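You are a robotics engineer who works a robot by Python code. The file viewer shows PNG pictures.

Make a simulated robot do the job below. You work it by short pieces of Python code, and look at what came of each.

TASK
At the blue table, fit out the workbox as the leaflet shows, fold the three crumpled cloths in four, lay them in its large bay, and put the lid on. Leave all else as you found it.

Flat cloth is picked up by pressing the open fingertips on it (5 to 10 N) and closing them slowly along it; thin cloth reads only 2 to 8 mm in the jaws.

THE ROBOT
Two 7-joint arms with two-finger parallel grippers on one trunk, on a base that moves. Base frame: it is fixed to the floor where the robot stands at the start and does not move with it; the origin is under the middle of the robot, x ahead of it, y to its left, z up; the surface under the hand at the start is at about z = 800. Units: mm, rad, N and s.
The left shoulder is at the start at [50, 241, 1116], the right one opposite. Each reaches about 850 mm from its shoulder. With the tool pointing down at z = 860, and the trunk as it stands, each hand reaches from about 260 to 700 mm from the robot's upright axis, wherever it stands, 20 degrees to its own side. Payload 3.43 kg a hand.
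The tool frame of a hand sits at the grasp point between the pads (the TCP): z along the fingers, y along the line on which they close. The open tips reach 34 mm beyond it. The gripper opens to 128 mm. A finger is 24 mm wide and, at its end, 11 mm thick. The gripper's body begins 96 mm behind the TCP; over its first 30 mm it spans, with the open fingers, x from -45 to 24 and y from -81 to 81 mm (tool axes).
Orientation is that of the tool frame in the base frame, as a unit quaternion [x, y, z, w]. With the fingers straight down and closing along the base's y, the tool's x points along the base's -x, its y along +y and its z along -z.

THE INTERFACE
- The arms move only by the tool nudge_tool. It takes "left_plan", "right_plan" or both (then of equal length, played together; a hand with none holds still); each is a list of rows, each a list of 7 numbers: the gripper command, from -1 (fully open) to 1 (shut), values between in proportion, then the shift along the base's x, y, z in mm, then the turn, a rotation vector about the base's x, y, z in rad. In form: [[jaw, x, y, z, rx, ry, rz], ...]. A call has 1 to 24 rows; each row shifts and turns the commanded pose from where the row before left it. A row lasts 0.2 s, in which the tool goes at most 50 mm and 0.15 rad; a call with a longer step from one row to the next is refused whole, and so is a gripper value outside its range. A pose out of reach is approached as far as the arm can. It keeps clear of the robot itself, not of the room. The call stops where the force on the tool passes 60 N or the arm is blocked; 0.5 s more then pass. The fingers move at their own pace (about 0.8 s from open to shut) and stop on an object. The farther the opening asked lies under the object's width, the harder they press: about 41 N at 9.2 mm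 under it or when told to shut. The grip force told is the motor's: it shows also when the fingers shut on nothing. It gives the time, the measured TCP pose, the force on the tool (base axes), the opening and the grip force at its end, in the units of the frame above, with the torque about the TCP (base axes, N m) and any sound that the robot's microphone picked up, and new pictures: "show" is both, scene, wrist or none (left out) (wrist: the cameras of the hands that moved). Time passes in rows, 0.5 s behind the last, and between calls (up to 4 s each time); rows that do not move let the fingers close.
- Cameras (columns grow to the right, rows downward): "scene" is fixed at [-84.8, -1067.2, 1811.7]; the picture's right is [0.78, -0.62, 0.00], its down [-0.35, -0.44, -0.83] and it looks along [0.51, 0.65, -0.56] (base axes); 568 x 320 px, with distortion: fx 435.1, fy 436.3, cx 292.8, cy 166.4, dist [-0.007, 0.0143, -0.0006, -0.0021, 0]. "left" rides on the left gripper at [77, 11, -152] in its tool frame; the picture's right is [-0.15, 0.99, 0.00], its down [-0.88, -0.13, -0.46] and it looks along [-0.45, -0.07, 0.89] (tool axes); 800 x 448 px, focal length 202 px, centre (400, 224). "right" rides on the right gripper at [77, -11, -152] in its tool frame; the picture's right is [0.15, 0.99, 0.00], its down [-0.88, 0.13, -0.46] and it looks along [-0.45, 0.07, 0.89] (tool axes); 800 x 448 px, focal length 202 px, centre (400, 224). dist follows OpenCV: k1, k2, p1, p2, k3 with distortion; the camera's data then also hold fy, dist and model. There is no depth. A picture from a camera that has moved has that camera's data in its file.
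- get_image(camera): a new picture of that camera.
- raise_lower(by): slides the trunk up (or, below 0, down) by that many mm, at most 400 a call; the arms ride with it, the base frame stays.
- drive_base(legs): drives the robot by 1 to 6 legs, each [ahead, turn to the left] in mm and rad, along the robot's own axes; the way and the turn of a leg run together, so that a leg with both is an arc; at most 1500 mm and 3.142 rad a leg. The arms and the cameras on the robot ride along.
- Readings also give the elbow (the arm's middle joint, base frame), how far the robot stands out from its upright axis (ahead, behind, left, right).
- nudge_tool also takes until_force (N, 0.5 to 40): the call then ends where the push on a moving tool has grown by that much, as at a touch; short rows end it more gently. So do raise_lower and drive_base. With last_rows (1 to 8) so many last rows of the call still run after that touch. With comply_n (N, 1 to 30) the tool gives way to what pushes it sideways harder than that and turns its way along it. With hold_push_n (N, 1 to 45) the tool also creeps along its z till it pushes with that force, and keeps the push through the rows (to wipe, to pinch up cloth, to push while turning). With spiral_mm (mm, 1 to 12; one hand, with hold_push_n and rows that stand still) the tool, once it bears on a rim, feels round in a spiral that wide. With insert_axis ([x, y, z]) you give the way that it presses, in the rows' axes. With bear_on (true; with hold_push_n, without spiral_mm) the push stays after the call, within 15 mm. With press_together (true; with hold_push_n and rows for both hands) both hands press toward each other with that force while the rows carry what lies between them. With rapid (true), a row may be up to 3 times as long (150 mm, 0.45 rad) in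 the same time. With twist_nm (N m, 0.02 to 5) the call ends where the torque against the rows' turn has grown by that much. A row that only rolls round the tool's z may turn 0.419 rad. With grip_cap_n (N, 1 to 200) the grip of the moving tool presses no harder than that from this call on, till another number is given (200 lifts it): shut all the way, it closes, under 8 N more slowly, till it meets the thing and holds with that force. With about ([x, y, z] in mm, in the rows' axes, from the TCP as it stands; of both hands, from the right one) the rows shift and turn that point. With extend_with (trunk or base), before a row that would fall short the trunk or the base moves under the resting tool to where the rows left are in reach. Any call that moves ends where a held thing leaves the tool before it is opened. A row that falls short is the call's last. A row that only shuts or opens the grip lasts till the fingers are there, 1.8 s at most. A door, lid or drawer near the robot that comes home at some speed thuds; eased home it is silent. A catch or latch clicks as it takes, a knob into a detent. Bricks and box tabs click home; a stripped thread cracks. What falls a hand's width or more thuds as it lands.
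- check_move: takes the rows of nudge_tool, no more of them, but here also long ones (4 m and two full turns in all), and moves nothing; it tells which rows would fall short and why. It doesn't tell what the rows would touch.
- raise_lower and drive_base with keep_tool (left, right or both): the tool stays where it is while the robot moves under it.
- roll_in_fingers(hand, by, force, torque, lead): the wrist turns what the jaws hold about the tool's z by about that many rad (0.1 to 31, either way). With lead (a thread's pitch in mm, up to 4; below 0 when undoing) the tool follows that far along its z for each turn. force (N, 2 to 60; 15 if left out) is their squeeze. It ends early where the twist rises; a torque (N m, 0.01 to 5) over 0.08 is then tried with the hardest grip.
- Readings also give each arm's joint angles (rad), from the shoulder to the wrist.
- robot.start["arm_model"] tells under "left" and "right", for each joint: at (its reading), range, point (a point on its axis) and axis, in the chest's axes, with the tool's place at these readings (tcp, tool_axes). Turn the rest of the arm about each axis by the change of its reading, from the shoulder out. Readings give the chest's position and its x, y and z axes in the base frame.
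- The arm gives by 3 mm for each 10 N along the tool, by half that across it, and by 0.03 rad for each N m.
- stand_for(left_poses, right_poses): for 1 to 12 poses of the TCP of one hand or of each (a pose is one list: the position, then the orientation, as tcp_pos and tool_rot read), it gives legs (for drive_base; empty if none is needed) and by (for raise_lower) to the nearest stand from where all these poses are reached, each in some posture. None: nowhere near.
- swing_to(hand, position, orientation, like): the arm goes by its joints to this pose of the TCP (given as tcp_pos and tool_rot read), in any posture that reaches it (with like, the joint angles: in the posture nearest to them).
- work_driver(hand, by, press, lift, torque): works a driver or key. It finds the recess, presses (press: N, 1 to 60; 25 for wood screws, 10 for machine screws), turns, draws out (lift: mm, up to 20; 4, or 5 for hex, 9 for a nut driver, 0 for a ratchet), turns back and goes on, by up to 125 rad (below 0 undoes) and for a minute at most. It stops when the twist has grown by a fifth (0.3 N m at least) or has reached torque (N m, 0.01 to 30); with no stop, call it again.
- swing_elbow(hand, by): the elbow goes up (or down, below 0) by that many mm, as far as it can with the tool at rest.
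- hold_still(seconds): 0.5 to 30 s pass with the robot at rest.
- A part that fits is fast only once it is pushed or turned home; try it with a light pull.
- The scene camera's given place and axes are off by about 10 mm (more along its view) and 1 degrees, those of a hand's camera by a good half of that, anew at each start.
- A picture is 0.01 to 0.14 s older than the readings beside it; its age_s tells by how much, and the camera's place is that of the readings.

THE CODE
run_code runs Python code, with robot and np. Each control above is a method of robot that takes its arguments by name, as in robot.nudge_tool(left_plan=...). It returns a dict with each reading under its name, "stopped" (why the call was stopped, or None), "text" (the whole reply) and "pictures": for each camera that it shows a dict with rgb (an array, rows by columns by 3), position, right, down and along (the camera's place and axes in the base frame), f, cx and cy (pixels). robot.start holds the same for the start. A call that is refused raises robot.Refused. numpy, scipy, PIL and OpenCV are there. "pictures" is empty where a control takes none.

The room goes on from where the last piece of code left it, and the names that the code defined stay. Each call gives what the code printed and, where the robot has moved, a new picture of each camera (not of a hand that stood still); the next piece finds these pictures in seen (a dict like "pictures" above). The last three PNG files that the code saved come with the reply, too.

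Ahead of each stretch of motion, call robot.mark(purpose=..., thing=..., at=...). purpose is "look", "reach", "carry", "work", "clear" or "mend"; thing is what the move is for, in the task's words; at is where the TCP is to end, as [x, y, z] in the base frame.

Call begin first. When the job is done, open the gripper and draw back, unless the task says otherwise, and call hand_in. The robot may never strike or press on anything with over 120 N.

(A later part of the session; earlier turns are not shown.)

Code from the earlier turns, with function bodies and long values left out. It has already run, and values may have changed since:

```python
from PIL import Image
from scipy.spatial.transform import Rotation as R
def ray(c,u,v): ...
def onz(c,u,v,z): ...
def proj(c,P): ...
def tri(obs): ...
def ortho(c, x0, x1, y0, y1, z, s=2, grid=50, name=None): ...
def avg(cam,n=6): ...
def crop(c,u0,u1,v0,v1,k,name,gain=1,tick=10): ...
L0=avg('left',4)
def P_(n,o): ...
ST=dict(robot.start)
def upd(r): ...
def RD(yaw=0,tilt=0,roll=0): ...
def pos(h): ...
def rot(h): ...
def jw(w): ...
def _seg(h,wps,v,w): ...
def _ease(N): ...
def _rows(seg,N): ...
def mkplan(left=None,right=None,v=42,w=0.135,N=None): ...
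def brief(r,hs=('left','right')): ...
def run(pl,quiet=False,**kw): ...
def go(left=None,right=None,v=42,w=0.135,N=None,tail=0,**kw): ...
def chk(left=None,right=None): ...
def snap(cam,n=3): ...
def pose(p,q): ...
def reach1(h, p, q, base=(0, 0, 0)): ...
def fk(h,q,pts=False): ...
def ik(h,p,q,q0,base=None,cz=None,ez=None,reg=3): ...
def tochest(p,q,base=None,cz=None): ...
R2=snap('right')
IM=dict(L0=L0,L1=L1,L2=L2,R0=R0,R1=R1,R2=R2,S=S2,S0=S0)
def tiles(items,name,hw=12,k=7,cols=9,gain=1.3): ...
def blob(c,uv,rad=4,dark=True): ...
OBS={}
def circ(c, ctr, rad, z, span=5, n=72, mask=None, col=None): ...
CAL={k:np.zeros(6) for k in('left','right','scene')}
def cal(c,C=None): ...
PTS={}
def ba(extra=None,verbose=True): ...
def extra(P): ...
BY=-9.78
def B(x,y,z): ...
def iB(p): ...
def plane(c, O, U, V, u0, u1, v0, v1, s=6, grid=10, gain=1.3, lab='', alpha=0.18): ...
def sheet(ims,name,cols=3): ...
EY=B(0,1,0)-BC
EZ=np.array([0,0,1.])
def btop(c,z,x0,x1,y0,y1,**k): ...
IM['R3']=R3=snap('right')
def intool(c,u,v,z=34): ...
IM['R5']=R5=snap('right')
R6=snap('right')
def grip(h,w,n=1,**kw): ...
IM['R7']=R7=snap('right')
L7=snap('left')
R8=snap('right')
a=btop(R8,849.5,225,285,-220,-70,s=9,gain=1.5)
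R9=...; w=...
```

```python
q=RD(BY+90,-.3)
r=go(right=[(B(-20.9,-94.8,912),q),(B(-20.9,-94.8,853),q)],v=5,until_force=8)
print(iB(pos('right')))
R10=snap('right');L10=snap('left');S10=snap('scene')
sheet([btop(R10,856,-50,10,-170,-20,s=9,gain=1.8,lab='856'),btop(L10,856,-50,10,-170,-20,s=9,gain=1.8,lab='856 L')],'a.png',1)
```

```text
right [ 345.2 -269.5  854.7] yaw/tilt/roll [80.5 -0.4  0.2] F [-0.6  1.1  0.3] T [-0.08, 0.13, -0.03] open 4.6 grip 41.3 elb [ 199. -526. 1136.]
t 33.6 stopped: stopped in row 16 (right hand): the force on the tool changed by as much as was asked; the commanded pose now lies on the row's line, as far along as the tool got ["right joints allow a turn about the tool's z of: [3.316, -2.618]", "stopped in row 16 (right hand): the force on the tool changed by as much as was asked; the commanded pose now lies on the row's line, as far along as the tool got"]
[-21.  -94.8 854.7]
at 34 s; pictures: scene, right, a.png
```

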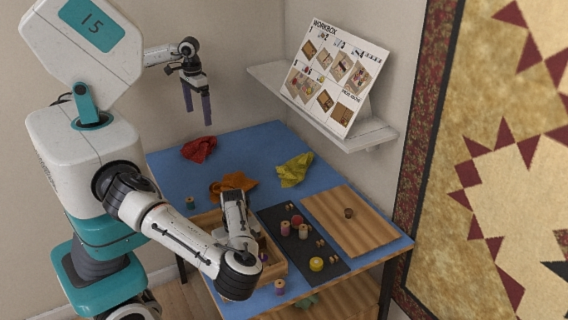

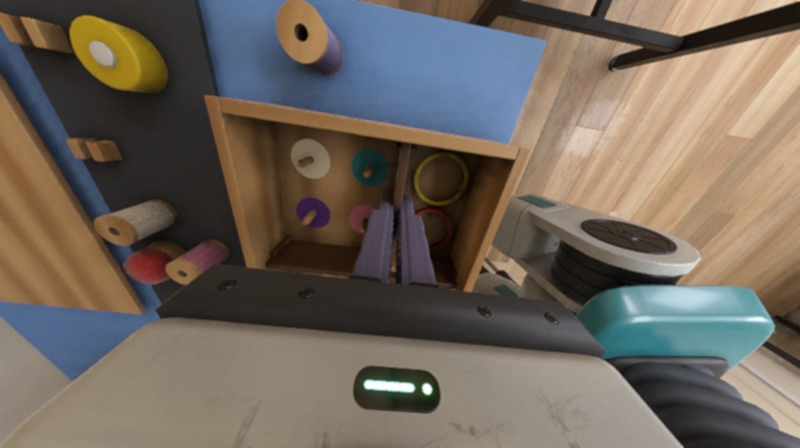

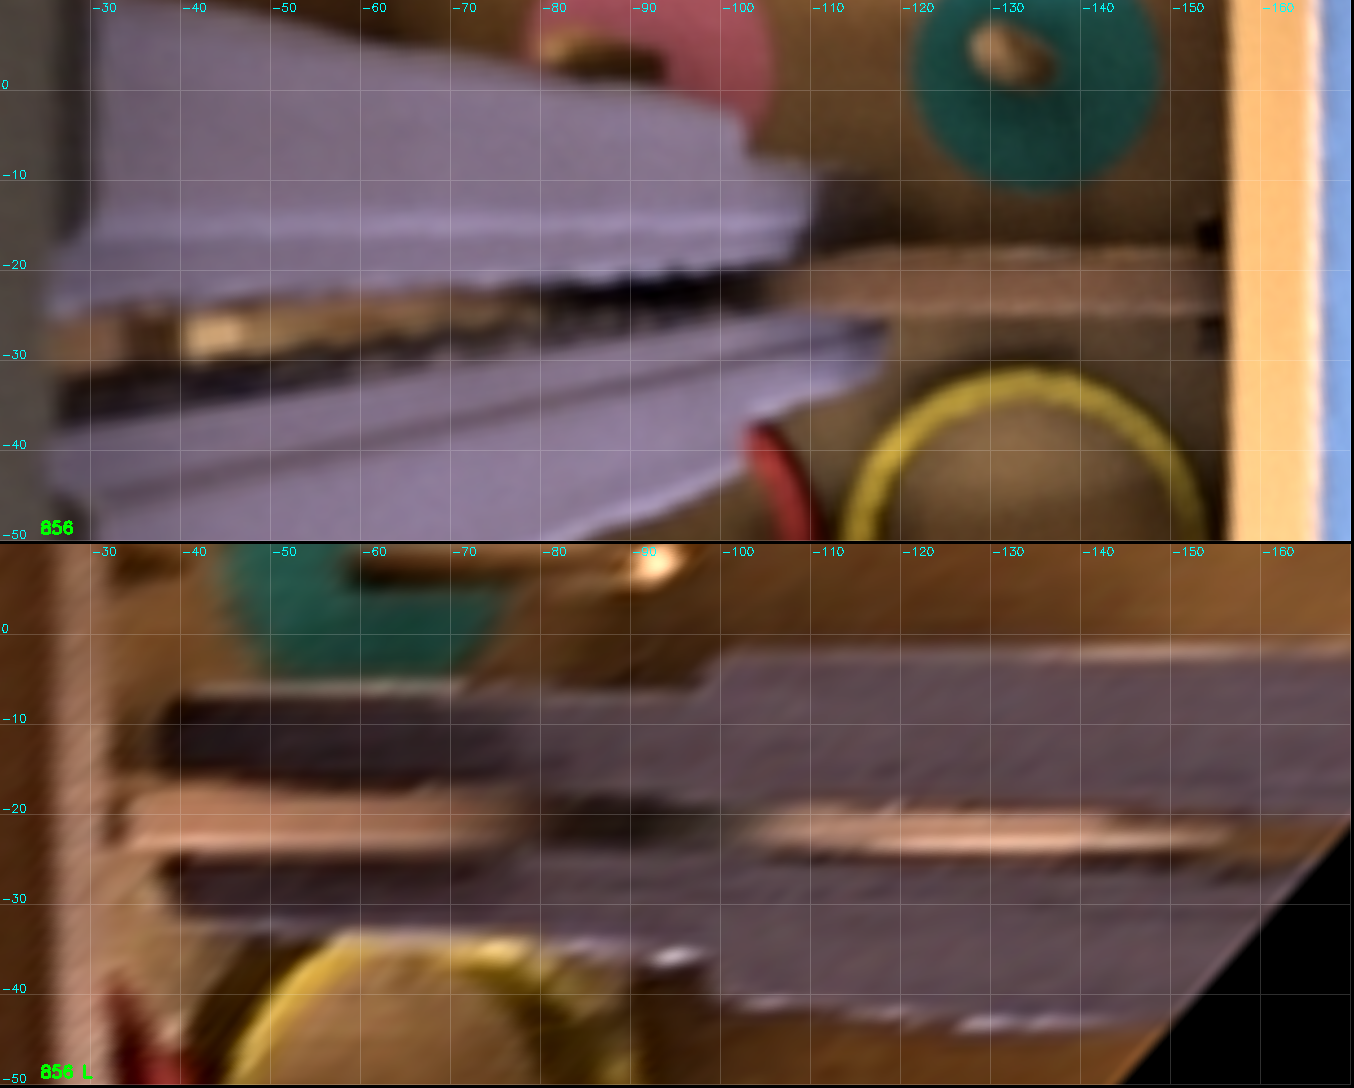

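```python
def intoolx(c,u,v,x=12):
    cc=cal(c);o=c['rot'].inv().apply(cc['position']-c['tcp']);d=c['rot'].inv().apply(ray(cc,u,v));return o+d*(x-o[0])/d[0]
print('finger',[intoolx(R3,*p) for p in((365,190),(358,206),(349,207),(312,270),(428,197),(436,218),(443,219),(473,287))])
IM['R10']=R10
for f,ns in dict(h_purple='R5 R7 R9 R10',h_pink='R9 R10',h_white='R7 R9 R10',h_green='R5').items():
    for n in ns.split():
        p=proj(cal(IM[n]),PTS[f]);b=blob(IM[n],p,3);OBS[f][n]=b;print(f,n,b-p)
for f,ns in dict(d_teal='R5 R9 R10',d_white='R5 R9 R10',d_pink='R5',d_purple='R9 R10').items():
    for n in ns.split():
        c=cal(IM[n]);cc,rr,e=circ(c,PTS[f],17.5,811.5,4);OBS[f][n]=proj(c,[*cc,811.5]);print(f,n,cc-PTS[f][:2],round(rr,1),e)
ba(extra,False);print(CAL)
for k in PTS:
    if k[:2] in('h_','d_'): print(k,iB(PTS[k]))
sheet([btop(IM[n],z,140,290,-80,50,s=4,lab=n+' %d'%z,gain=1.4) for n,z in(('R2',825),('R2',849),('R1',825),('R9',825),('L2',825),('S',825))],'a.png',3)
sheet([btop(IM[n],z,160,240,-220,-140,s=6,lab=n+' %d'%z,gain=1.2) for n,z in(('R7',828),('R9',828),('L0',828))]+[btop(c,819,-100,-15,-160,-30,s=4,gain=1.6) for c in(R5,R6,L0)],'b.png',3)
```

```text
finger [array([ 12. , -29.7,  29.6]), array([ 12. , -29.2,  -9. ]), array([ 12. , -35.2, -13. ]), array([ 12. , -35.6, -83.7]), array([12. , 31.1, 34.7]), array([ 12. ,  31.6, -12. ]), array([ 12. ,  37.1, -12.2]), array([ 12. ,  37.5, -83.2])]
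h_purple R5 [ 0.6 -0.3]
h_purple R7 [ 0.5 -0.3]
h_purple R9 [2.5 1.4]
h_purple R10 [4.8 2.1]
h_pink R9 [ 1.2 -0.6]
h_pink R10 [ 2.  -0.3]
h_white R7 [-0.4 -0.7]
h_white R9 [ 0.8 -1.3]
h_white R10 [ 0.  -1.6]
h_green R5 [ 0.8 -0.5]
d_teal R5 [-0.   0.8] 17.5 0.27717811690441607
d_teal R9 [-1.1  0.3] 17.4 0.24409143122266563
d_teal R10 [-0.8  0.1] 17.6 0.12173931771440394
d_white R5 [-0.1  0.7] 18.2 0.28280732641513495
d_white R9 [-1.4 -0.1] 18.0 0.10195317727349895
d_white R10 [-1. -0.] 18.0 0.09493328319912209
d_pink R5 [-0.2  0.8] 18.2 0.24879661554688326
d_purple R9 [-1.1 -0.1] 17.6 0.2175745732623362
d_purple R10 [-1. -0.] 17.6 0.10268646913793411
{'left': array([  3.1,   2.7,   2. ,  -0.3, -13.8,   4. ]), 'right': array([ 4.1,  2. ,  0.6, -9.1,  0.6,  2.5]), 'scene': array([  5.2,  -0.4, -13.1,  -3.7,  -1. ,   8.7])}
h_green [-52.1 288.6 842.7]
h_purple [  52.7 -208.6  841.6]
h_pink [183.   -0.4 848. ]
h_white [227.2 -44.5 848.4]
d_teal [   7.9 -125.3  810.5]
d_white [  64.  -125.1  810.5]
d_pink [  7.8 -69.  810.5]
d_purple [ 64.1 -69.2 810.5]
at 34 s; pictures: a.png, b.png
```

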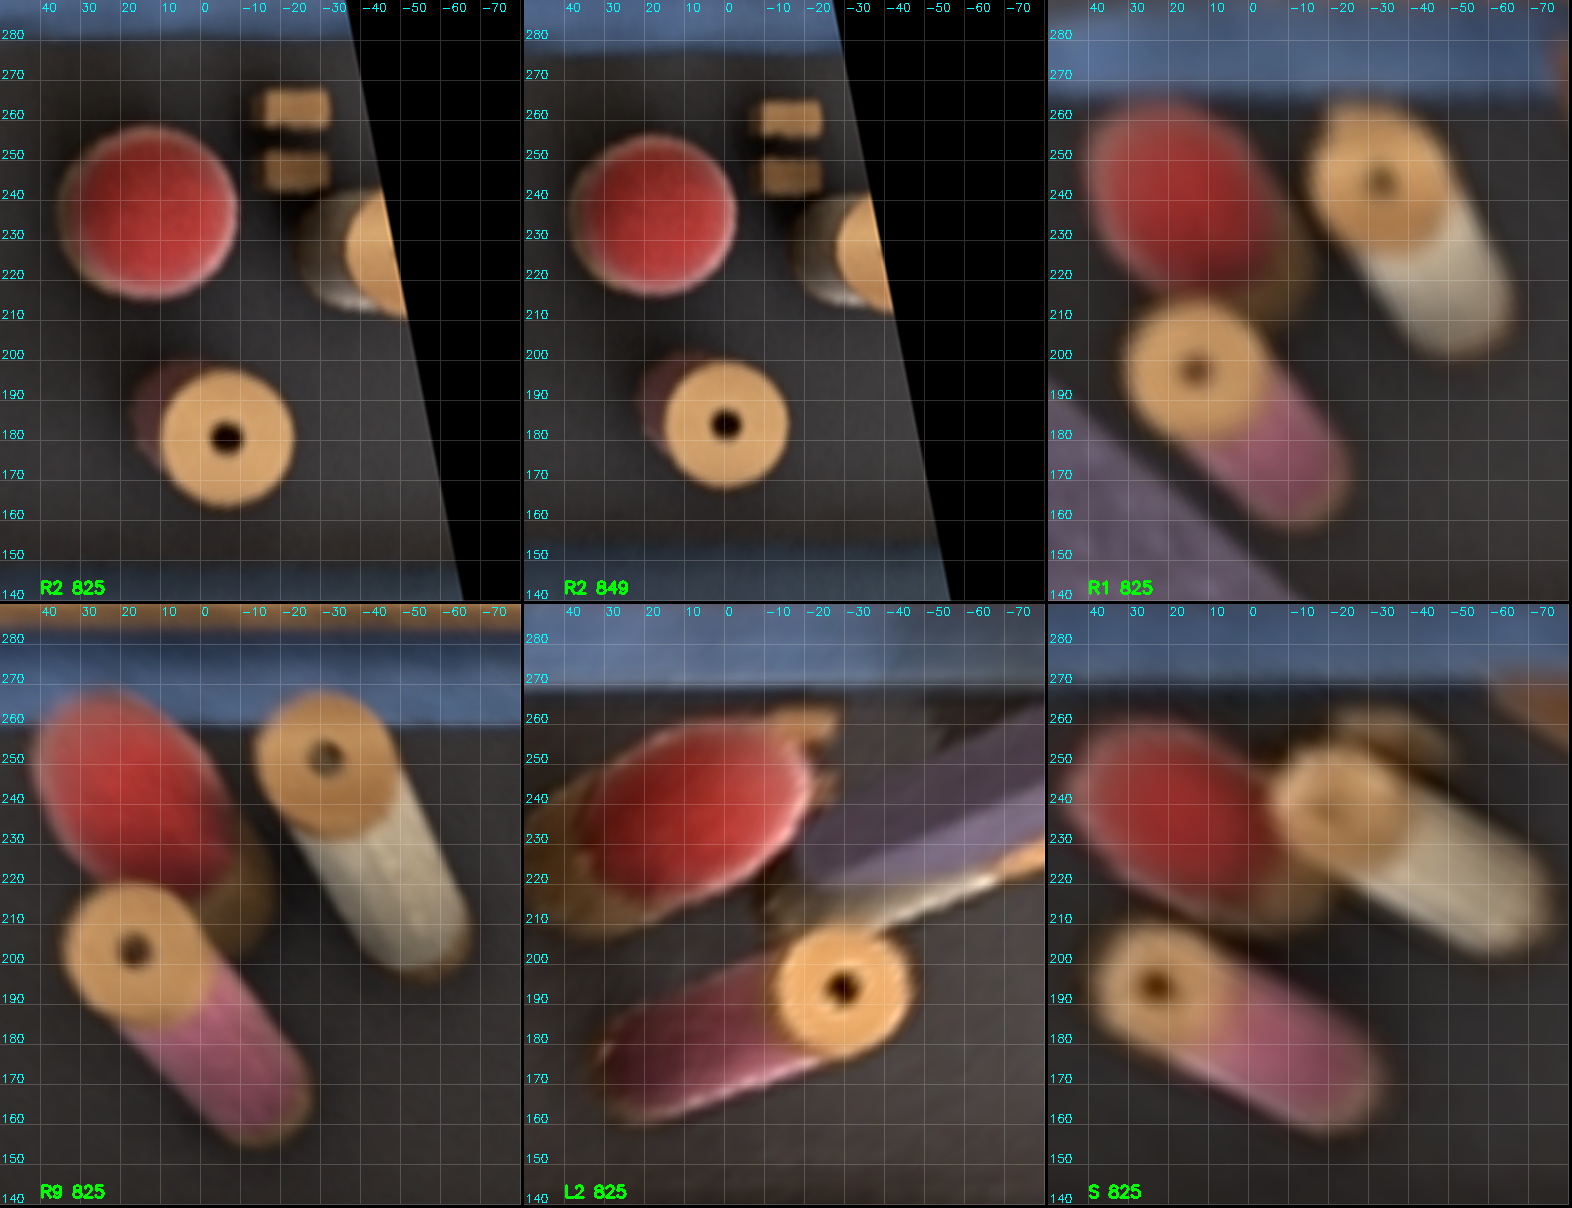

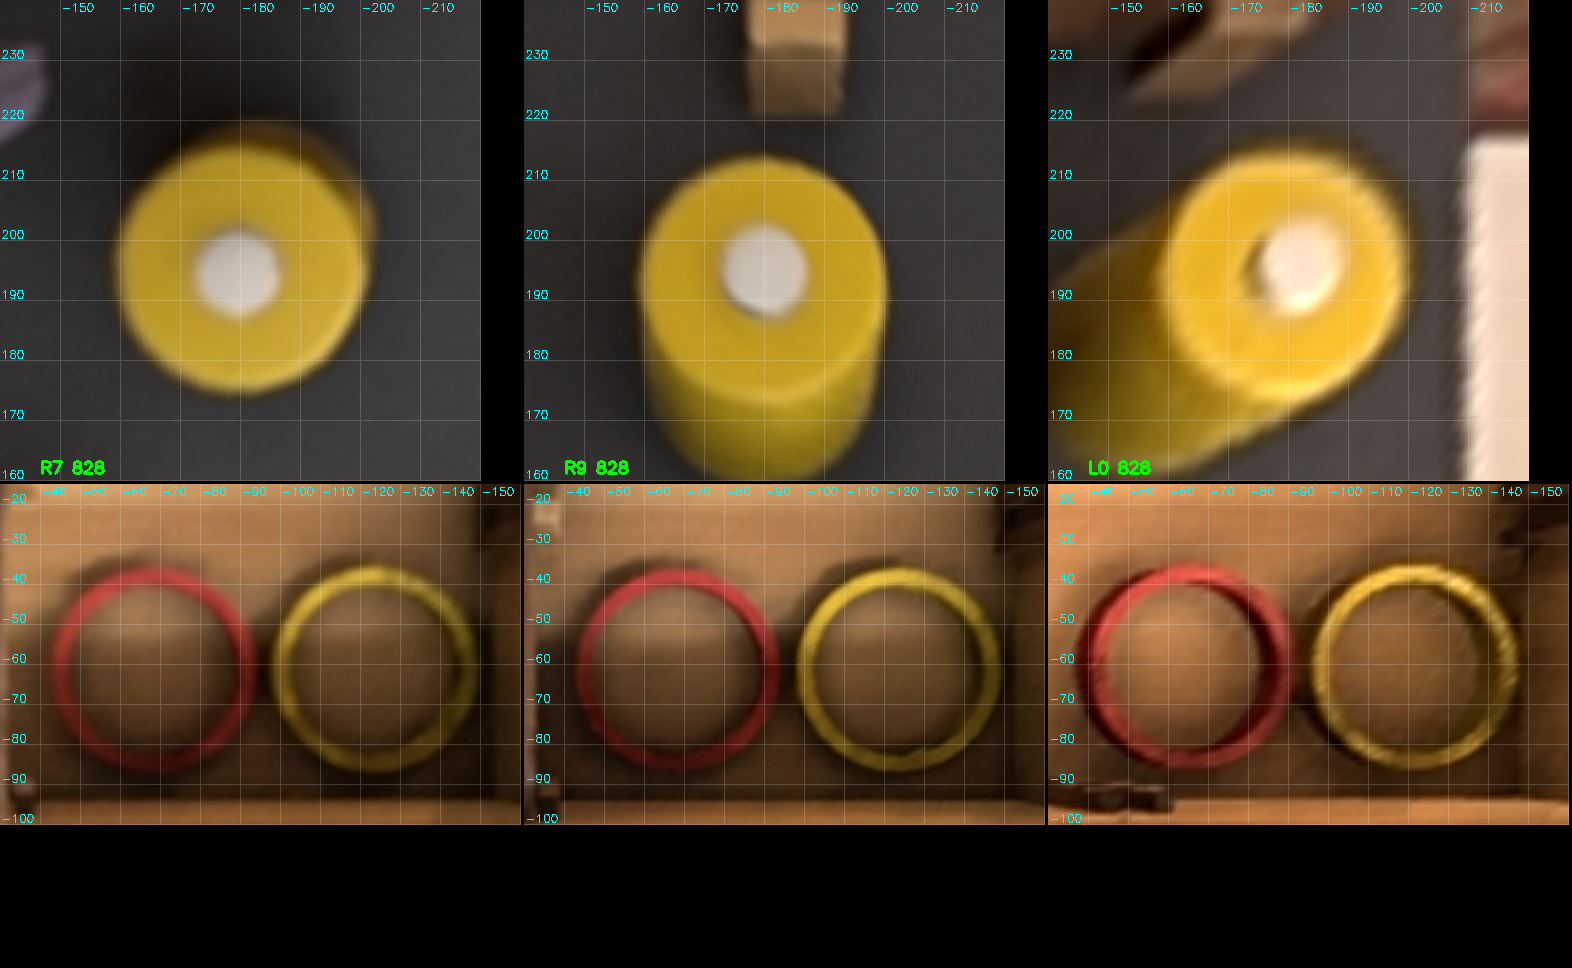

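```python
def holetool(zt=14):
    c=snap('right');cc=cal(c)
    p=proj(cc,c['tcp']+c['rot'].apply([0,0,zt]));b=blob(c,p,4)
    # refine with the edge of the hole
    t=intool(c,*b,zt);Pw=c['tcp']+c['rot'].apply(t)
    ct,rr,e=circ(cc,Pw,4,Pw[2],2)
    t2=c['rot'].inv().apply(np.array([*ct,Pw[2]])-c['tcp'])
    print('hole in tool',t,t2,'r',round(rr,1),round(e,2));return t2,c
robot.mark(purpose='clear',thing='short divider',at=list(B(-21,-95,915)))
grip('right',15,quiet=True)
sp=iB(PTS['h_purple']);g=B(sp[0],sp[1],sp[2]+14)
robot.mark(purpose='reach',thing='purple spool',at=list(g))
w=[(B(-21,-95,915),None,15),(B(10,-150,935),RD(35),48),(B(sp[0],sp[1],915),RD(BY)),(g,RD(BY))]
go(right=w)
grip('right',0)
t,Rp=holetool(pos('right')[2]-sp[2])
crop(Rp,340,460,150,260,7,'a.png',1.3)
```

```text
right [ 398.6 -394.4  855. ] yaw/tilt/roll [-9.5 -0.   0. ] F [0.1 0.6 1. ] T [0.15, -0.11, 0.09] open 47.9 grip 0.1 elb [ 152. -545. 1173.]
t 38.2 stopped: None ["right joints allow a turn about the tool's z of: [2.094, -3.665]"]
right [ 398.7 -394.3  855.3] yaw/tilt/roll [-9.5 -0.   0. ] F [-0.1  0.5  1. ] T [0.17, -0.13, 0.09] open 27.7 grip 40.4 elb [ 152. -545. 1173.]
t 39.4 stopped: None ["right joints allow a turn about the tool's z of: [2.094, -3.665]"]
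hole in tool [ 0.1 -0.4 13.7] [-0.3 -0.1 13.7] r 3.8 0.1
at 39 s; pictures: scene, right, a.png
```

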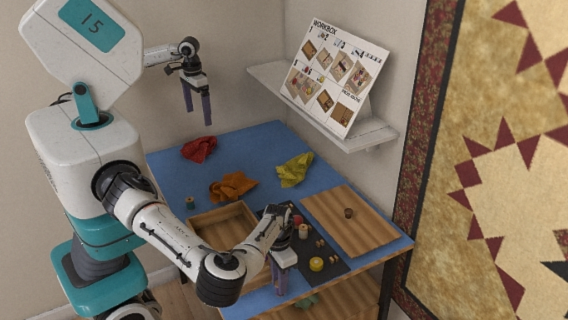

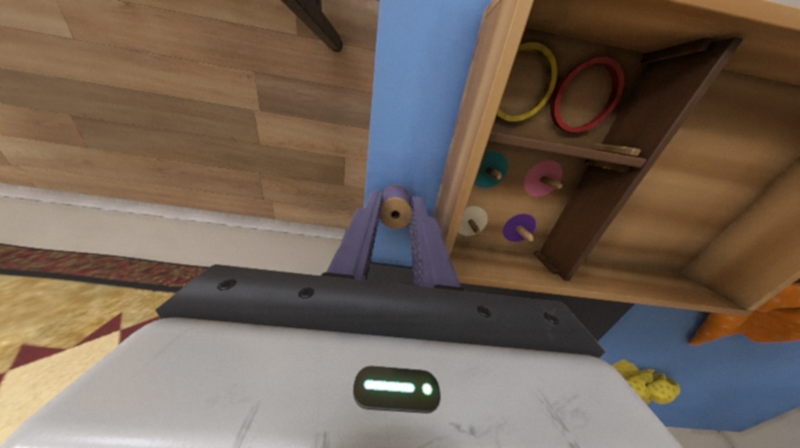

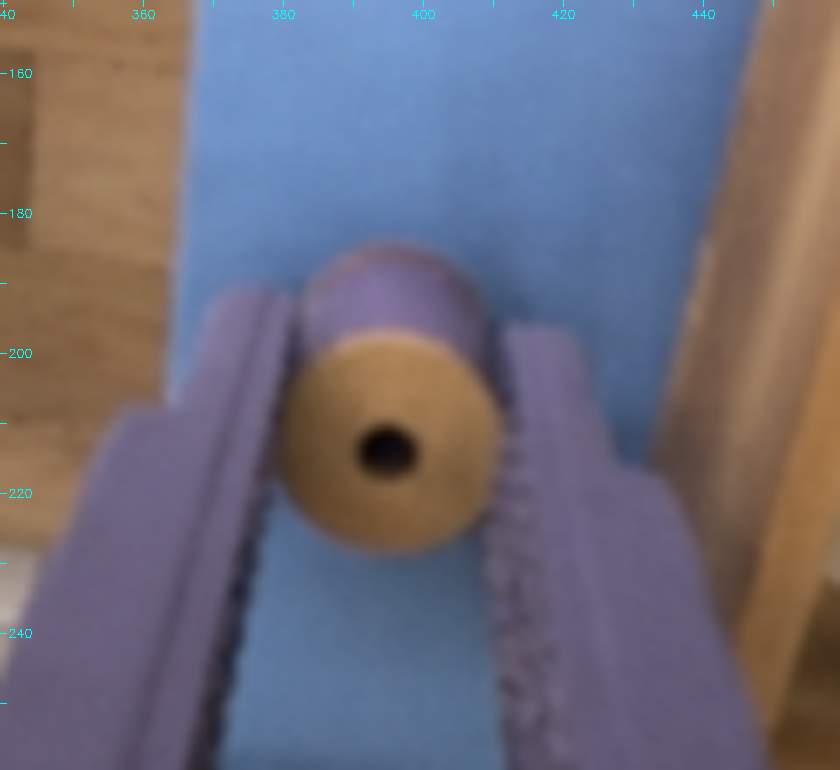

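```python
for f in('d_purple','d_pink'):
    cc,rr,e=circ(cal(Rp),PTS[f],17.7,810.5,3);print(f,iB([*cc,0]),iB(PTS[f]),rr,e)
def place_spool(f,name,t,via=None):
    d=PTS[f].copy();q=RD(BY);off=q.apply([t[0],t[1],0]);zt=810.5+42+t[2]
    tg=np.array([d[0]-off[0],d[1]-off[1],zt])
    robot.mark(purpose='carry',thing=name,at=list(tg))
    p=pos('right');u=tg-p;u[2]=0;u/=np.linalg.norm(u)
    w=[([p[0],p[1],918],None),([*(p+u*22)[:2],945],None)]+(via or [])+[([*(tg-u*14)[:2],945],q),([*tg[:2],928],q),([*tg[:2],zt+36],q)]
    go(right=w,quiet=True,v=38)
    print('above',iB(pos('right')),iB(tg))
    r=go(right=[([*tg[:2],zt+32],q),([*tg[:2],zt-3],q)],v=5,until_force=7)
    print('end',iB(pos('right')),'wanted z',zt)
    return abs(pos('right')[2]-zt)<3
ok=place_spool('d_purple','purple spool',t);print(ok)
```

```text
d_purple [ 63.6 -68.5   0. ] [ 64.1 -69.2 810.5] 17.719274187172772 0.12515851273679424
d_pink [  7.5 -68.5   0. ] [  7.8 -69.  810.5] 18.092394057792525 0.10349522247053144
above [ 63.  -69.1 902.5] [ 63.8 -69.1 866.2]
right [ 433.7 -258.7  866.8] yaw/tilt/roll [-9.5 -0.1 -0.4] F [-0.5  0.4  1.9] T [0.02, -0.13, -0.1] open 27.7 grip 41.1 elb [ 252. -496. 1116.]
t 44.3 stopped: stopped in row 10 (right hand): the force on the tool changed by as much as was asked; the commanded pose now lies on the row's line, as far along as the tool got ["right joints allow a turn about the tool's z of: [1.92, -4.189]", "stopped in row 10 (right hand): the force on the tool changed by as much as was asked; the commanded pose now lies on the row's line, as far along as the tool got"]
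end [ 64.4 -69.1 866.8] wanted z 866.2109362989506
True
at 44 s; pictures: scene, right
```

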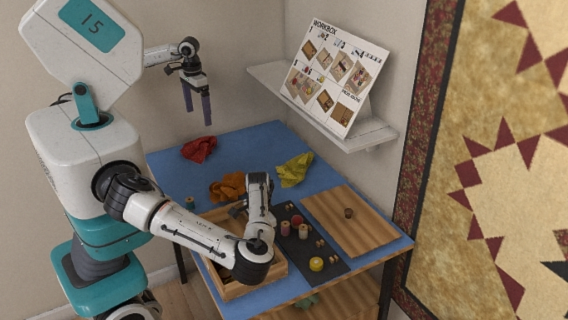

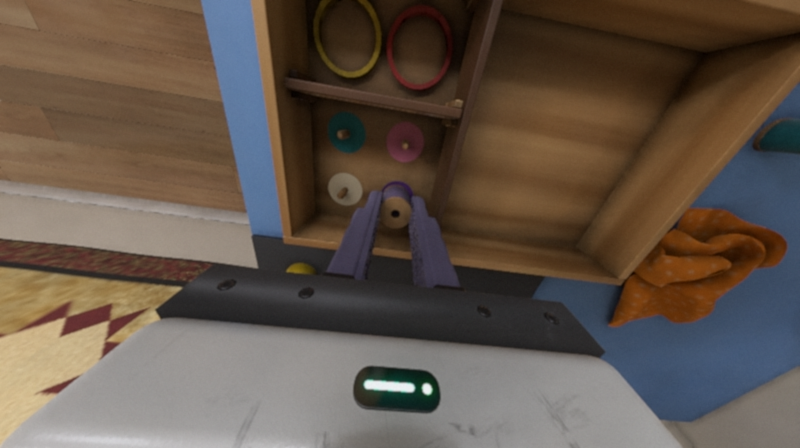

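```python
def brief(r,hs=('left','right')):
    for h in hs:
        q=rot(h);e=(q*R.from_quat([0,1,0,0]).inv()).as_euler('ZYX',degrees=True)
        print(h,pos(h),'ytr',e*[1,-1,1],'F',np.array(ST[h+'_force']),'open',ST[h+'_opening'],'grip',ST[h+'_gripper_force'],'elb',np.array(ST[h+'_elbow']))
    known=('time','left_','right_','trunk travel','robot x','stands out','chest','at ','stopped in','left joints allow','right joints allow')
    ex=[l for l in r['text'].split('\n') if not l.startswith(known)]
    print('t',ST['time'],'stopped:',(r['stopped'] or '')[:110],ex if ex else '')
def next_pick(prev,name,P,zg,op=46,rel=36.5,yaw=BY,via=None):
    p=pos('right')
    robot.mark(purpose='clear',thing=prev,at=[p[0],p[1],915])
    grip('right',rel,quiet=True)
    g=np.array([P[0],P[1],zg]);robot.mark(purpose='reach',thing=name,at=list(g))
    u=g-p;u[2]=0;u/=np.linalg.norm(u);q=RD(yaw)
    w=[([p[0],p[1],905],None,rel),([*(p+u*22)[:2],928],None,op)]+(via or [])+[([*(g-u*20)[:2],925],q),([*g[:2],900],q),(g,q)]
    go(right=w,v=38)
sp=PTS['h_white']
next_pick('purple spool','white spool',sp,sp[2]+14,op=44)
grip('right',0)
t,Rp=holetool(pos('right')[2]-sp[2])
crop(Rp,340,460,150,260,5,'a.png',1.3)
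if 25<ST['right_opening']<31 and np.abs(t[:2]).max()<3:
    ok=place_spool('d_white','white spool',t);print(ok)
```

```text
right [ 597.7 -261.6  861.9] ytr [-10.  -0.   0.] F [0.5 1.8 0.3] open 43.6 grip 0.1 elb [ 339. -414. 1109.]
t 47.3 stopped:  
right [ 597.5 -261.8  862.1] ytr [-10.    0.1  -0.1] F [1.  1.5 0.6] open 28.7 grip 40.3 elb [ 339. -414. 1109.]
t 48.5 stopped:  
hole in tool [ 0.3 -0.8 13.7] [-0.5 -0.3 13.7] r 4.0 0.09
above [  63.7 -124.1  902.2] [  63.5 -124.8  866.2]
right [ 423.3 -314.3  866.1] ytr [-10.  -0.   0.] F [0.8 0.9 1.3] open 28.7 grip 40.9 elb [ 209. -523. 1135.]
t 53.8 stopped: stopped in row 10 (right hand): the force on the tool changed by as much as was asked; the commanded pose now  
end [  63.6 -125.7  866.1] wanted z 866.2108008253439
True
at 54 s; pictures: scene, right, a.png
```

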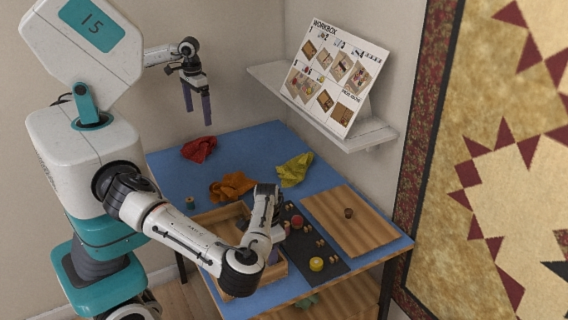

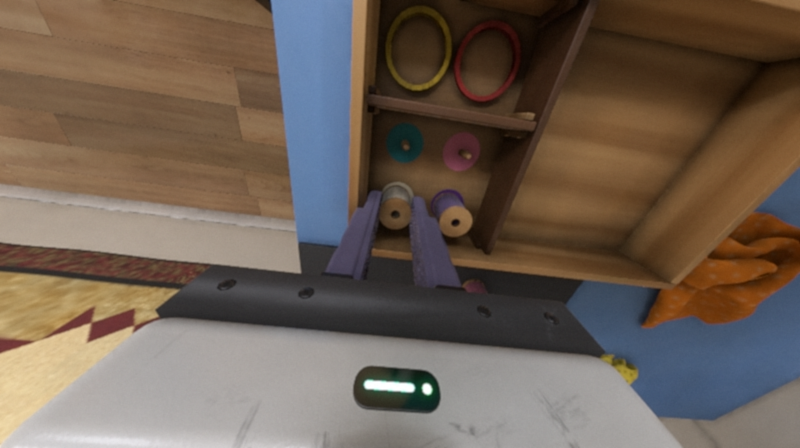

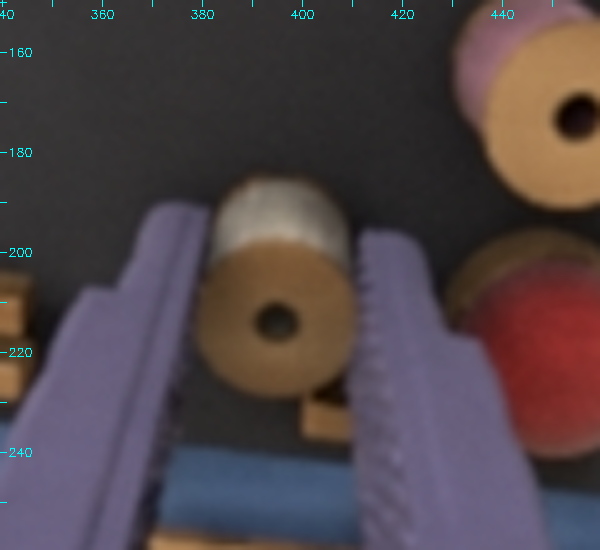

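```python
Rw=Rp
sp=PTS['h_pink']
next_pick('white spool','pink spool',sp,sp[2]+14,op=46,rel=36)
grip('right',0)
t,Rp=holetool(pos('right')[2]-sp[2]);Rk=Rp
crop(Rp,340,460,150,260,5,'a.png',1.3)
if 25<ST['right_opening']<31 and np.abs(t[:2]).max()<3:
    ok=place_spool('d_pink','pink spool',t);print(ok)
g=PTS['h_green']
chk(right=[(pos('right')+[0,0,60],None),([g[0],g[1],925],RD(BY)),([g[0],g[1],856],RD(BY))])
chk(right=[(pos('right')+[0,0,60],None),([g[0],g[1],925],RD(25)),([g[0],g[1],856],RD(25))])
```

```text
right [ 562.6 -210.6  862.1] ytr [-10.  -0.   0.] F [1.3 0.8 1.3] open 45.5 grip 0.2 elb [ 337. -409. 1097.]
t 56.8 stopped:  
right [ 562.9 -211.1  861.7] ytr [-10.  -0.   0.] F [0.9 0.9 1. ] open 28.7 grip 40.8 elb [ 337. -409. 1097.]
t 57.8 stopped:  
hole in tool [ 1.2 -0.5 13.7] [ 0.7 -0.2 13.7] r 3.9 0.1
above [  7.8 -68.8 901.9] [  8.5 -68.8 866.2]
right [ 378.4 -248.4  865.8] ytr [-9.5  0.2  0.2] F [0.  1.  1.1] open 28.7 grip 41.3 elb [ 227. -509. 1115.]
t 63.2 stopped: stopped in row 10 (right hand): the force on the tool changed by as much as was asked; the commanded pose now  
end [  8.2 -68.4 865.8] wanted z 866.2056229846688
True
every row is in reach
every row is in reach
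at 63 s; pictures: scene, right, a.png
```

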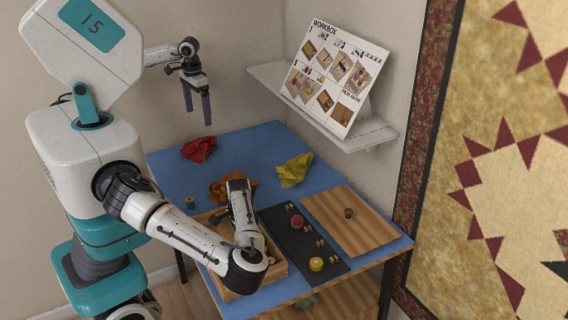

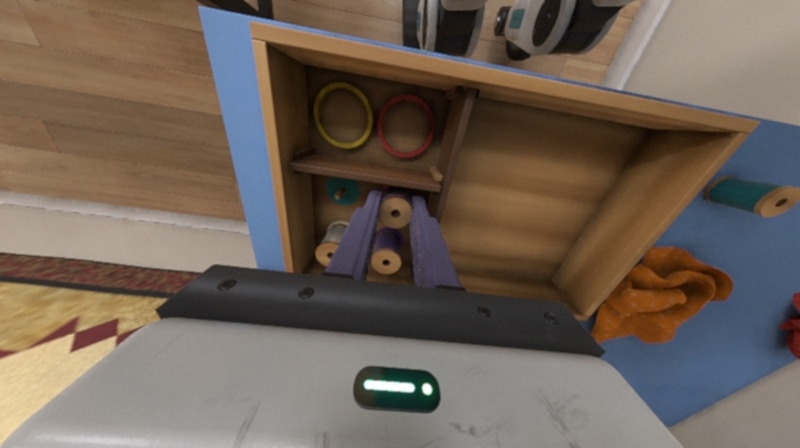

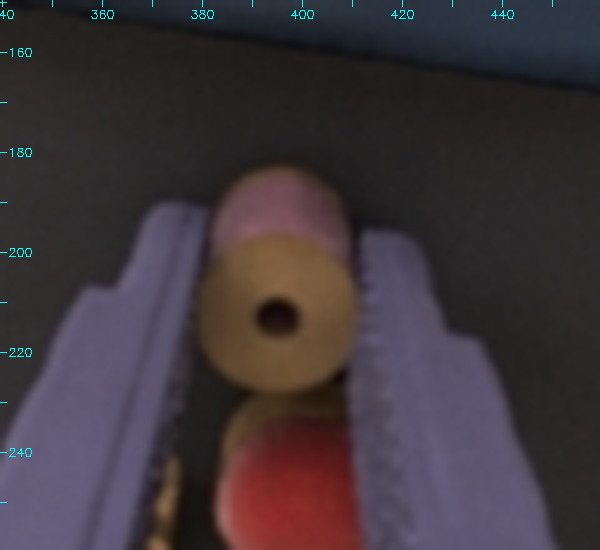

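```python
sp=PTS['h_green']
next_pick('pink spool','teal spool',sp,sp[2]+14,op=48,rel=36)
grip('right',0)
t,Rp=holetool(pos('right')[2]-sp[2]);Rg=Rp
crop(Rp,340,460,150,260,5,'a.png',1.3)
if 25<ST['right_opening']<31 and np.abs(t[:2]).max()<3:
    ok=place_spool('d_teal','teal spool',t);print(ok)
sheet([btop(c,z,205,270,-20,50,s=7,lab=n+' %d'%z,gain=1.4) for n,c,z in(('Rw',Rw,805),('Rk',Rk,805),('R2',R2,822),('Rw',Rw,822),('Rk',Rk,822),('R2',R2,832))],'b.png',3)
```

```text
right [379.  114.2 856.2] ytr [-9.6 -0.1 -0. ] F [ 0.5  1.6 -0.8] open 47.9 grip 0.1 elb [ 384. -186. 1095.]
t 67.3 stopped:  
right [379.1 114.2 856.2] ytr [-10.   -0.1  -0. ] F [-0.7  1.7 -0.6] open 28.4 grip 40.9 elb [ 384. -187. 1095.]
t 68.5 stopped:  
hole in tool [-0.3 -0.2 13.5] [-0.3 -0.2 13.5] r 3.7 0.1
above [   7.  -125.5  901.9] [   7.6 -125.1  866. ]
right [ 368.6 -304.2  866.1] ytr [-9.9  0.1 -0.1] F [-0.2  0.3  1.2] open 28.4 grip 40.7 elb [ 188. -536. 1166.]
t 75.0 stopped: stopped in row 10 (right hand): the force on the tool changed by as much as was asked; the commanded pose now  
end [   8.  -125.   866.1] wanted z 865.9666730018602
True
at 75 s; pictures: scene, right, a.png, b.png
```

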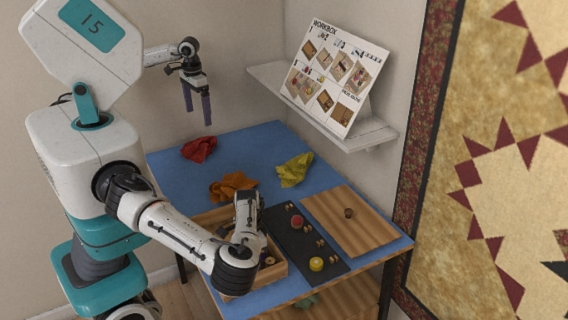

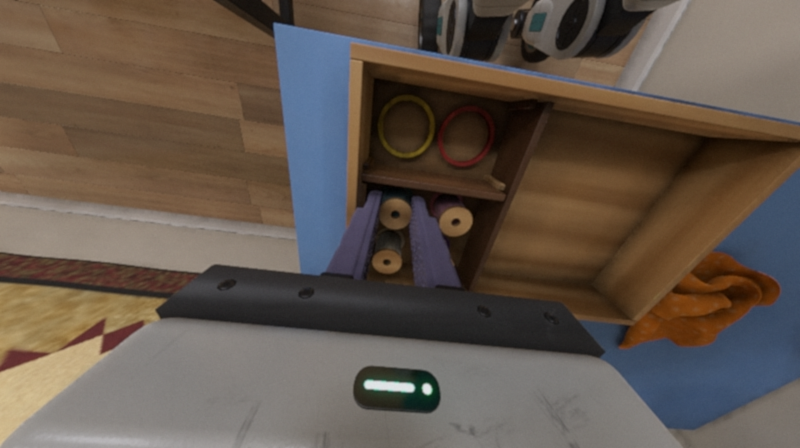

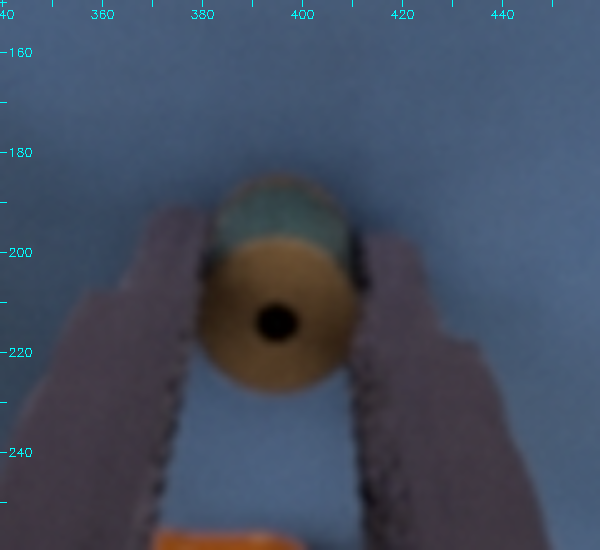

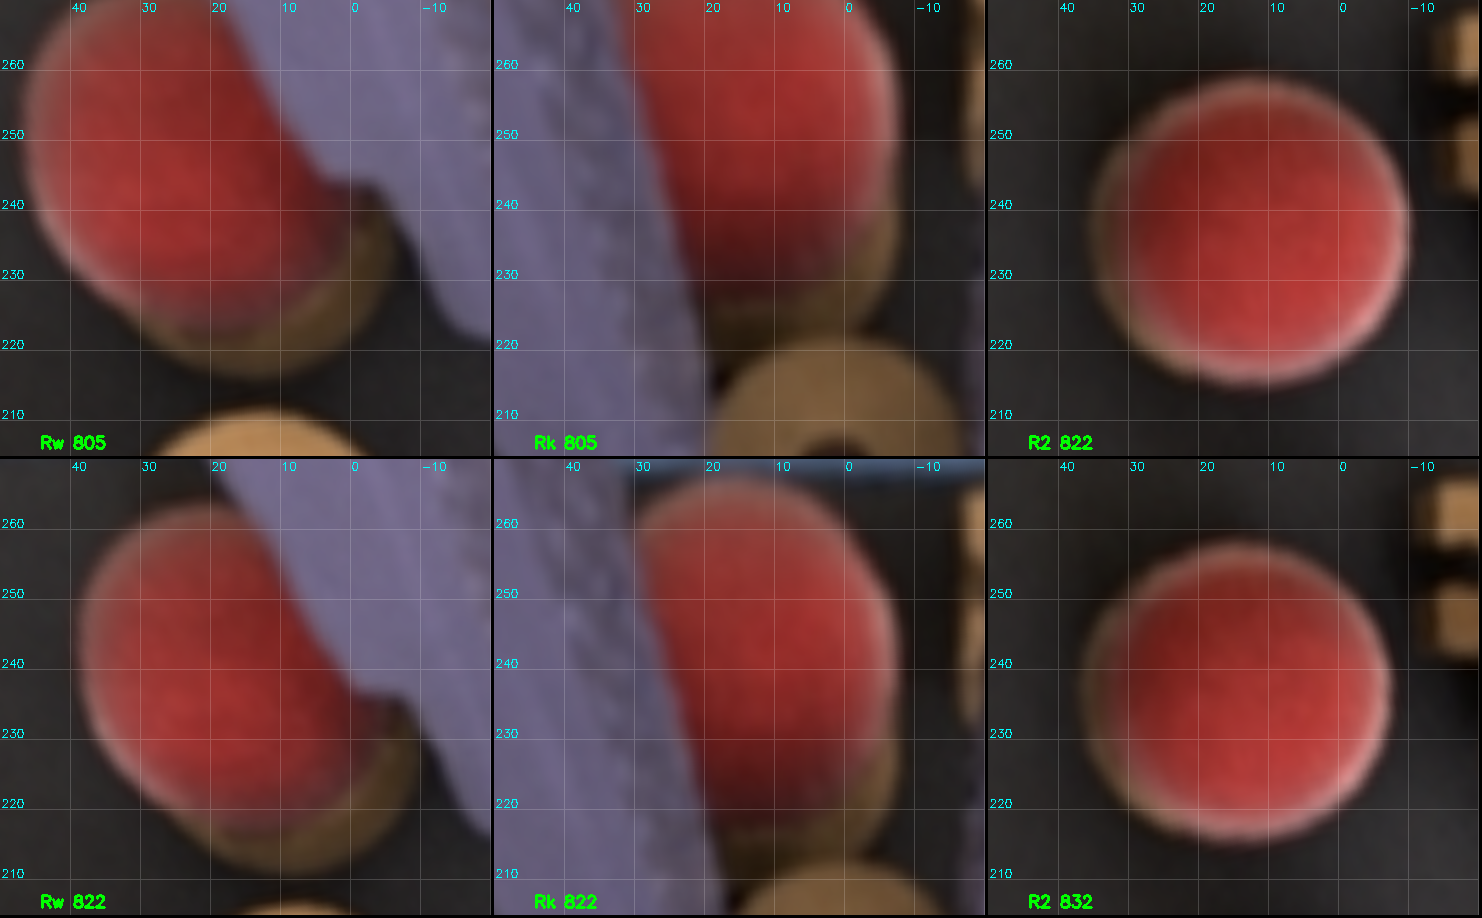

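```python
Rt=snap('right')
Image.fromarray(btop(Rt,818,-105,-10,-170,-20,s=9,gain=1.9)).save('a.png')
sheet([btop(c,z,-100,-20,-160,-85,s=6,gain=1.6,lab=str(z)) for c,z in((L7,818),(L7,820),(R10,818),(R10,820))],'b.png',4)
for c in(Rt,R6,R5,R10):
    for n,ct in(('red',(-61.5,-68.3)),('yel',(-61.5,-123.7))):
        if c is R10 and n=='red': continue
        cc,rr,e=circ(cal(c),B(*ct,0),25.5,818,1.8);print(n,iB([*cc,0]),round(rr,1),round(e,2))
for c in(R7,R9,R10):
    cc,rr,e=circ(cal(c),B(195,-179.7,0),7,831,2);print('tape',iB([*cc,0]),round(rr,1),round(e,2))
    OBS.setdefault('tape',{})[[k for k in IM if IM[k] is c][0]]=proj(cal(c),[*cc,831])
p,e=tri([(cal(IM[n]),*uv) for n,uv in OBS['tape'].items()]);print(iB(p),e)
```

```text
red [-61.6 -69.8   0. ] 25.4 0.11
yel [ -61.8 -125.4    0. ] 25.5 0.1
red [-61.5 -68.5   0. ] 25.3 0.1
yel [ -61.4 -124.     0. ] 25.4 0.1
red [-61.4 -68.5   0. ] 25.4 0.1
yel [ -61.3 -124.     0. ] 25.6 0.11
yel [ -60.5 -125.3    0. ] 25.5 0.11
tape [ 195.2 -180.     0. ] 6.7 0.1
tape [ 192.6 -180.     0. ] 6.9 0.13
tape [ 193.1 -179.5    0. ] 6.9 0.11
[ 194.6 -179.8  829.3] [array([ 0.1, -0.1]), array([-0.5,  0.3]), array([ 0.7, -0.2])]
at 75 s; pictures: a.png, b.png
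```

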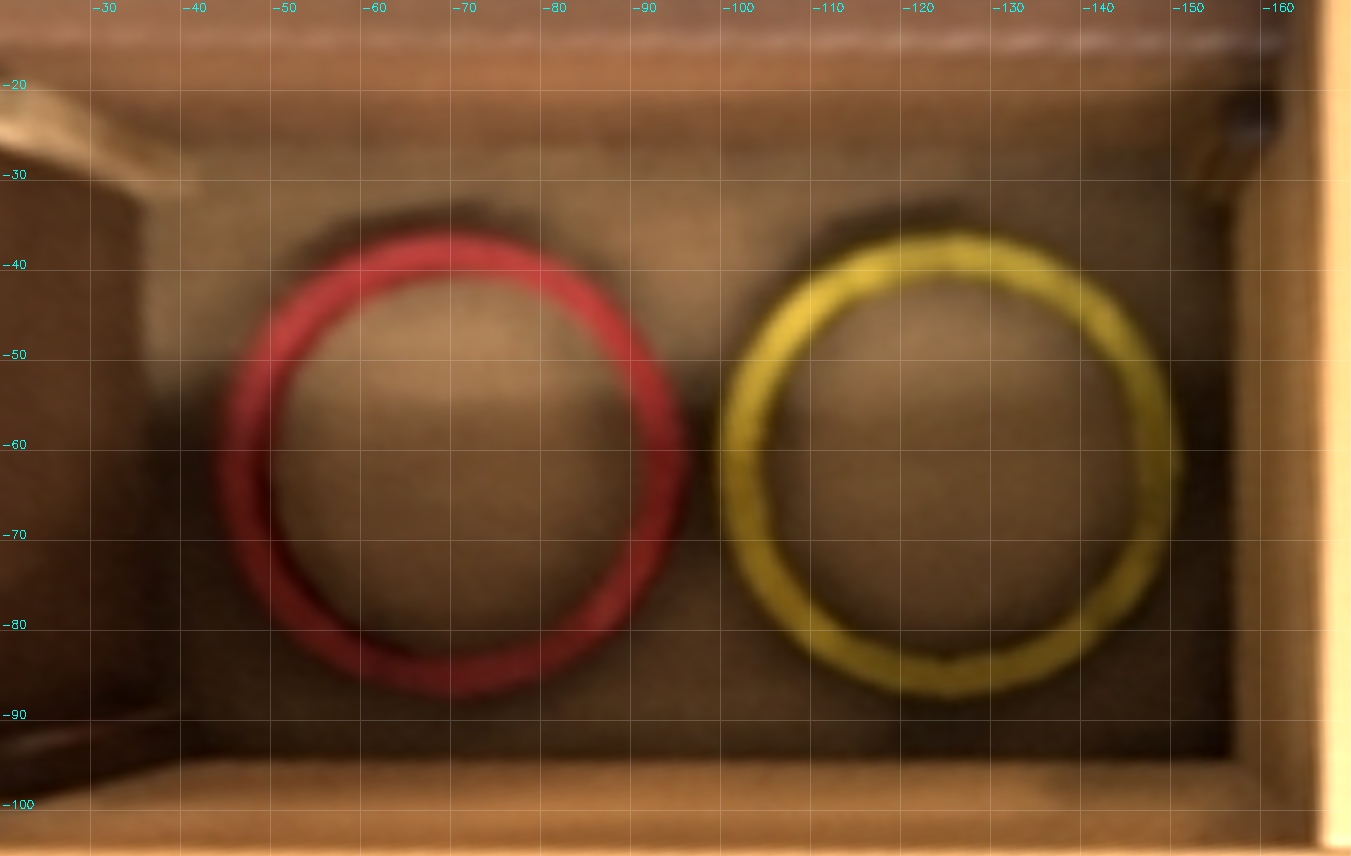

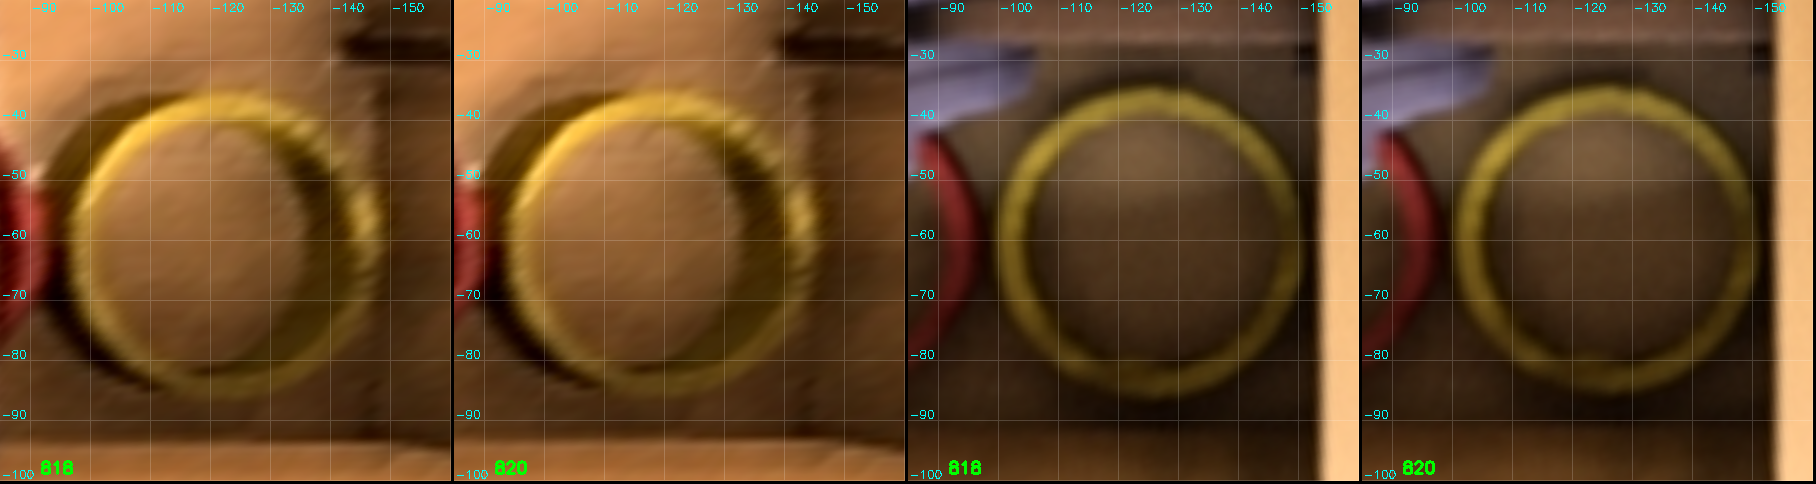

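```python
for tl in(0,-5,-9):
    print(tl)
    chk(right=[(pos('right')+[0,0,60],None),(B(236.7,13,925),RD(BY,tl)),(B(236.7,13,852),None),(B(236.7,13,925),None),(B(-45,-66,928),None),(B(-61.5,-69.2,912),None),(B(-61.5,-69.2,858),None),(B(-61.5,-69.2,905),None)])
    chk(right=[(pos('right')+[0,0,60],None),(B(194.6,-180,925),RD(BY+45,tl)),(B(194.6,-180,850),None),(B(194.6,-180,925),None),(B(-45,-125,928),None),(B(-61.5,-125,912),None),(B(-61.5,-125,856),None),(B(-61.5,-125,910),None)])
```

```text
0
right hand would fall short: row 10 (row 10: joint 4 at its end (1 is at the shoulder); short by 15.0 mm and 0.0 rad; the last pose is in reach with the trunk moved by -150.0 mm; with extend_with the robot looks for a place from which the rows are in reach)
right hand would fall short: row 7, 9 (row 7: joint 4 at its end (1 is at the shoulder); short by 7.0 mm and 0.0 rad; the last pose is in reach with the trunk moved by -200.0 mm; with extend_with the robot looks for a place from which the rows are in reach)
-5
every row is in reach
every row is in reach
-9
every row is in reach
every row is in reach
at 75 s; pictures: scene
```

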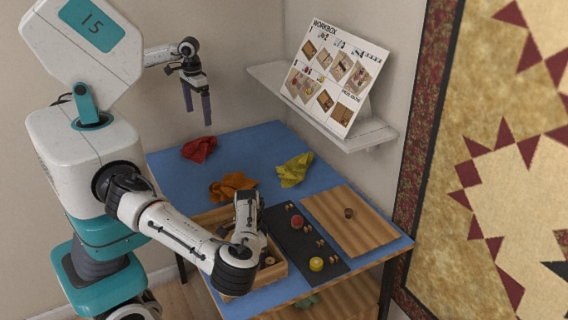

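```python
def pick_round(prev,name,C,q,op,rel,zc=26):
    p=pos('right')
    robot.mark(purpose='clear',thing=prev,at=[p[0],p[1],905])
    grip('right',rel,quiet=True)
    g=C-q.apply([0,0,zc]);robot.mark(purpose='reach',thing=name,at=list(g))
    u=g-p;u[2]=0;u/=np.linalg.norm(u)
    w=[([p[0],p[1],905],None,rel),([*(p+u*22)[:2],925],None,rel),([*(g-u*20)[:2],918],q,op),([*g[:2],895],q),(g,q)]
    go(right=w,v=38)
pick_round('teal spool','pincushion',B(236.7,13,826),RD(BY-25,-6),54,36,zc=25)
Rpc0=snap('right')
grip('right',0)
Rpc=snap('right');Lp=snap('left')
sheet([btop(c,z,205,270,-20,50,s=7,lab=n+' %d'%z,gain=1.4) for n,c,z in(('open',Rpc0,805),('shut',Rpc,805),('shut',Rpc,826))],'b.png',3)
```

```text
right [ 620.  -207.8  850.6] ytr [-35.   -6.3   0.3] F [0.6 0.7 0.9] open 54.5 grip 0.1 elb [ 375. -359. 1122.]
t 78.6 stopped:  
right [ 619.4 -208.6  850.8] ytr [-35.   -6.2   0.3] F [0.6 0.3 0.1] open 39.6 grip 41.1 elb [ 374. -360. 1122.]
t 79.7 stopped:
at 80 s; pictures: scene, right, b.png
```

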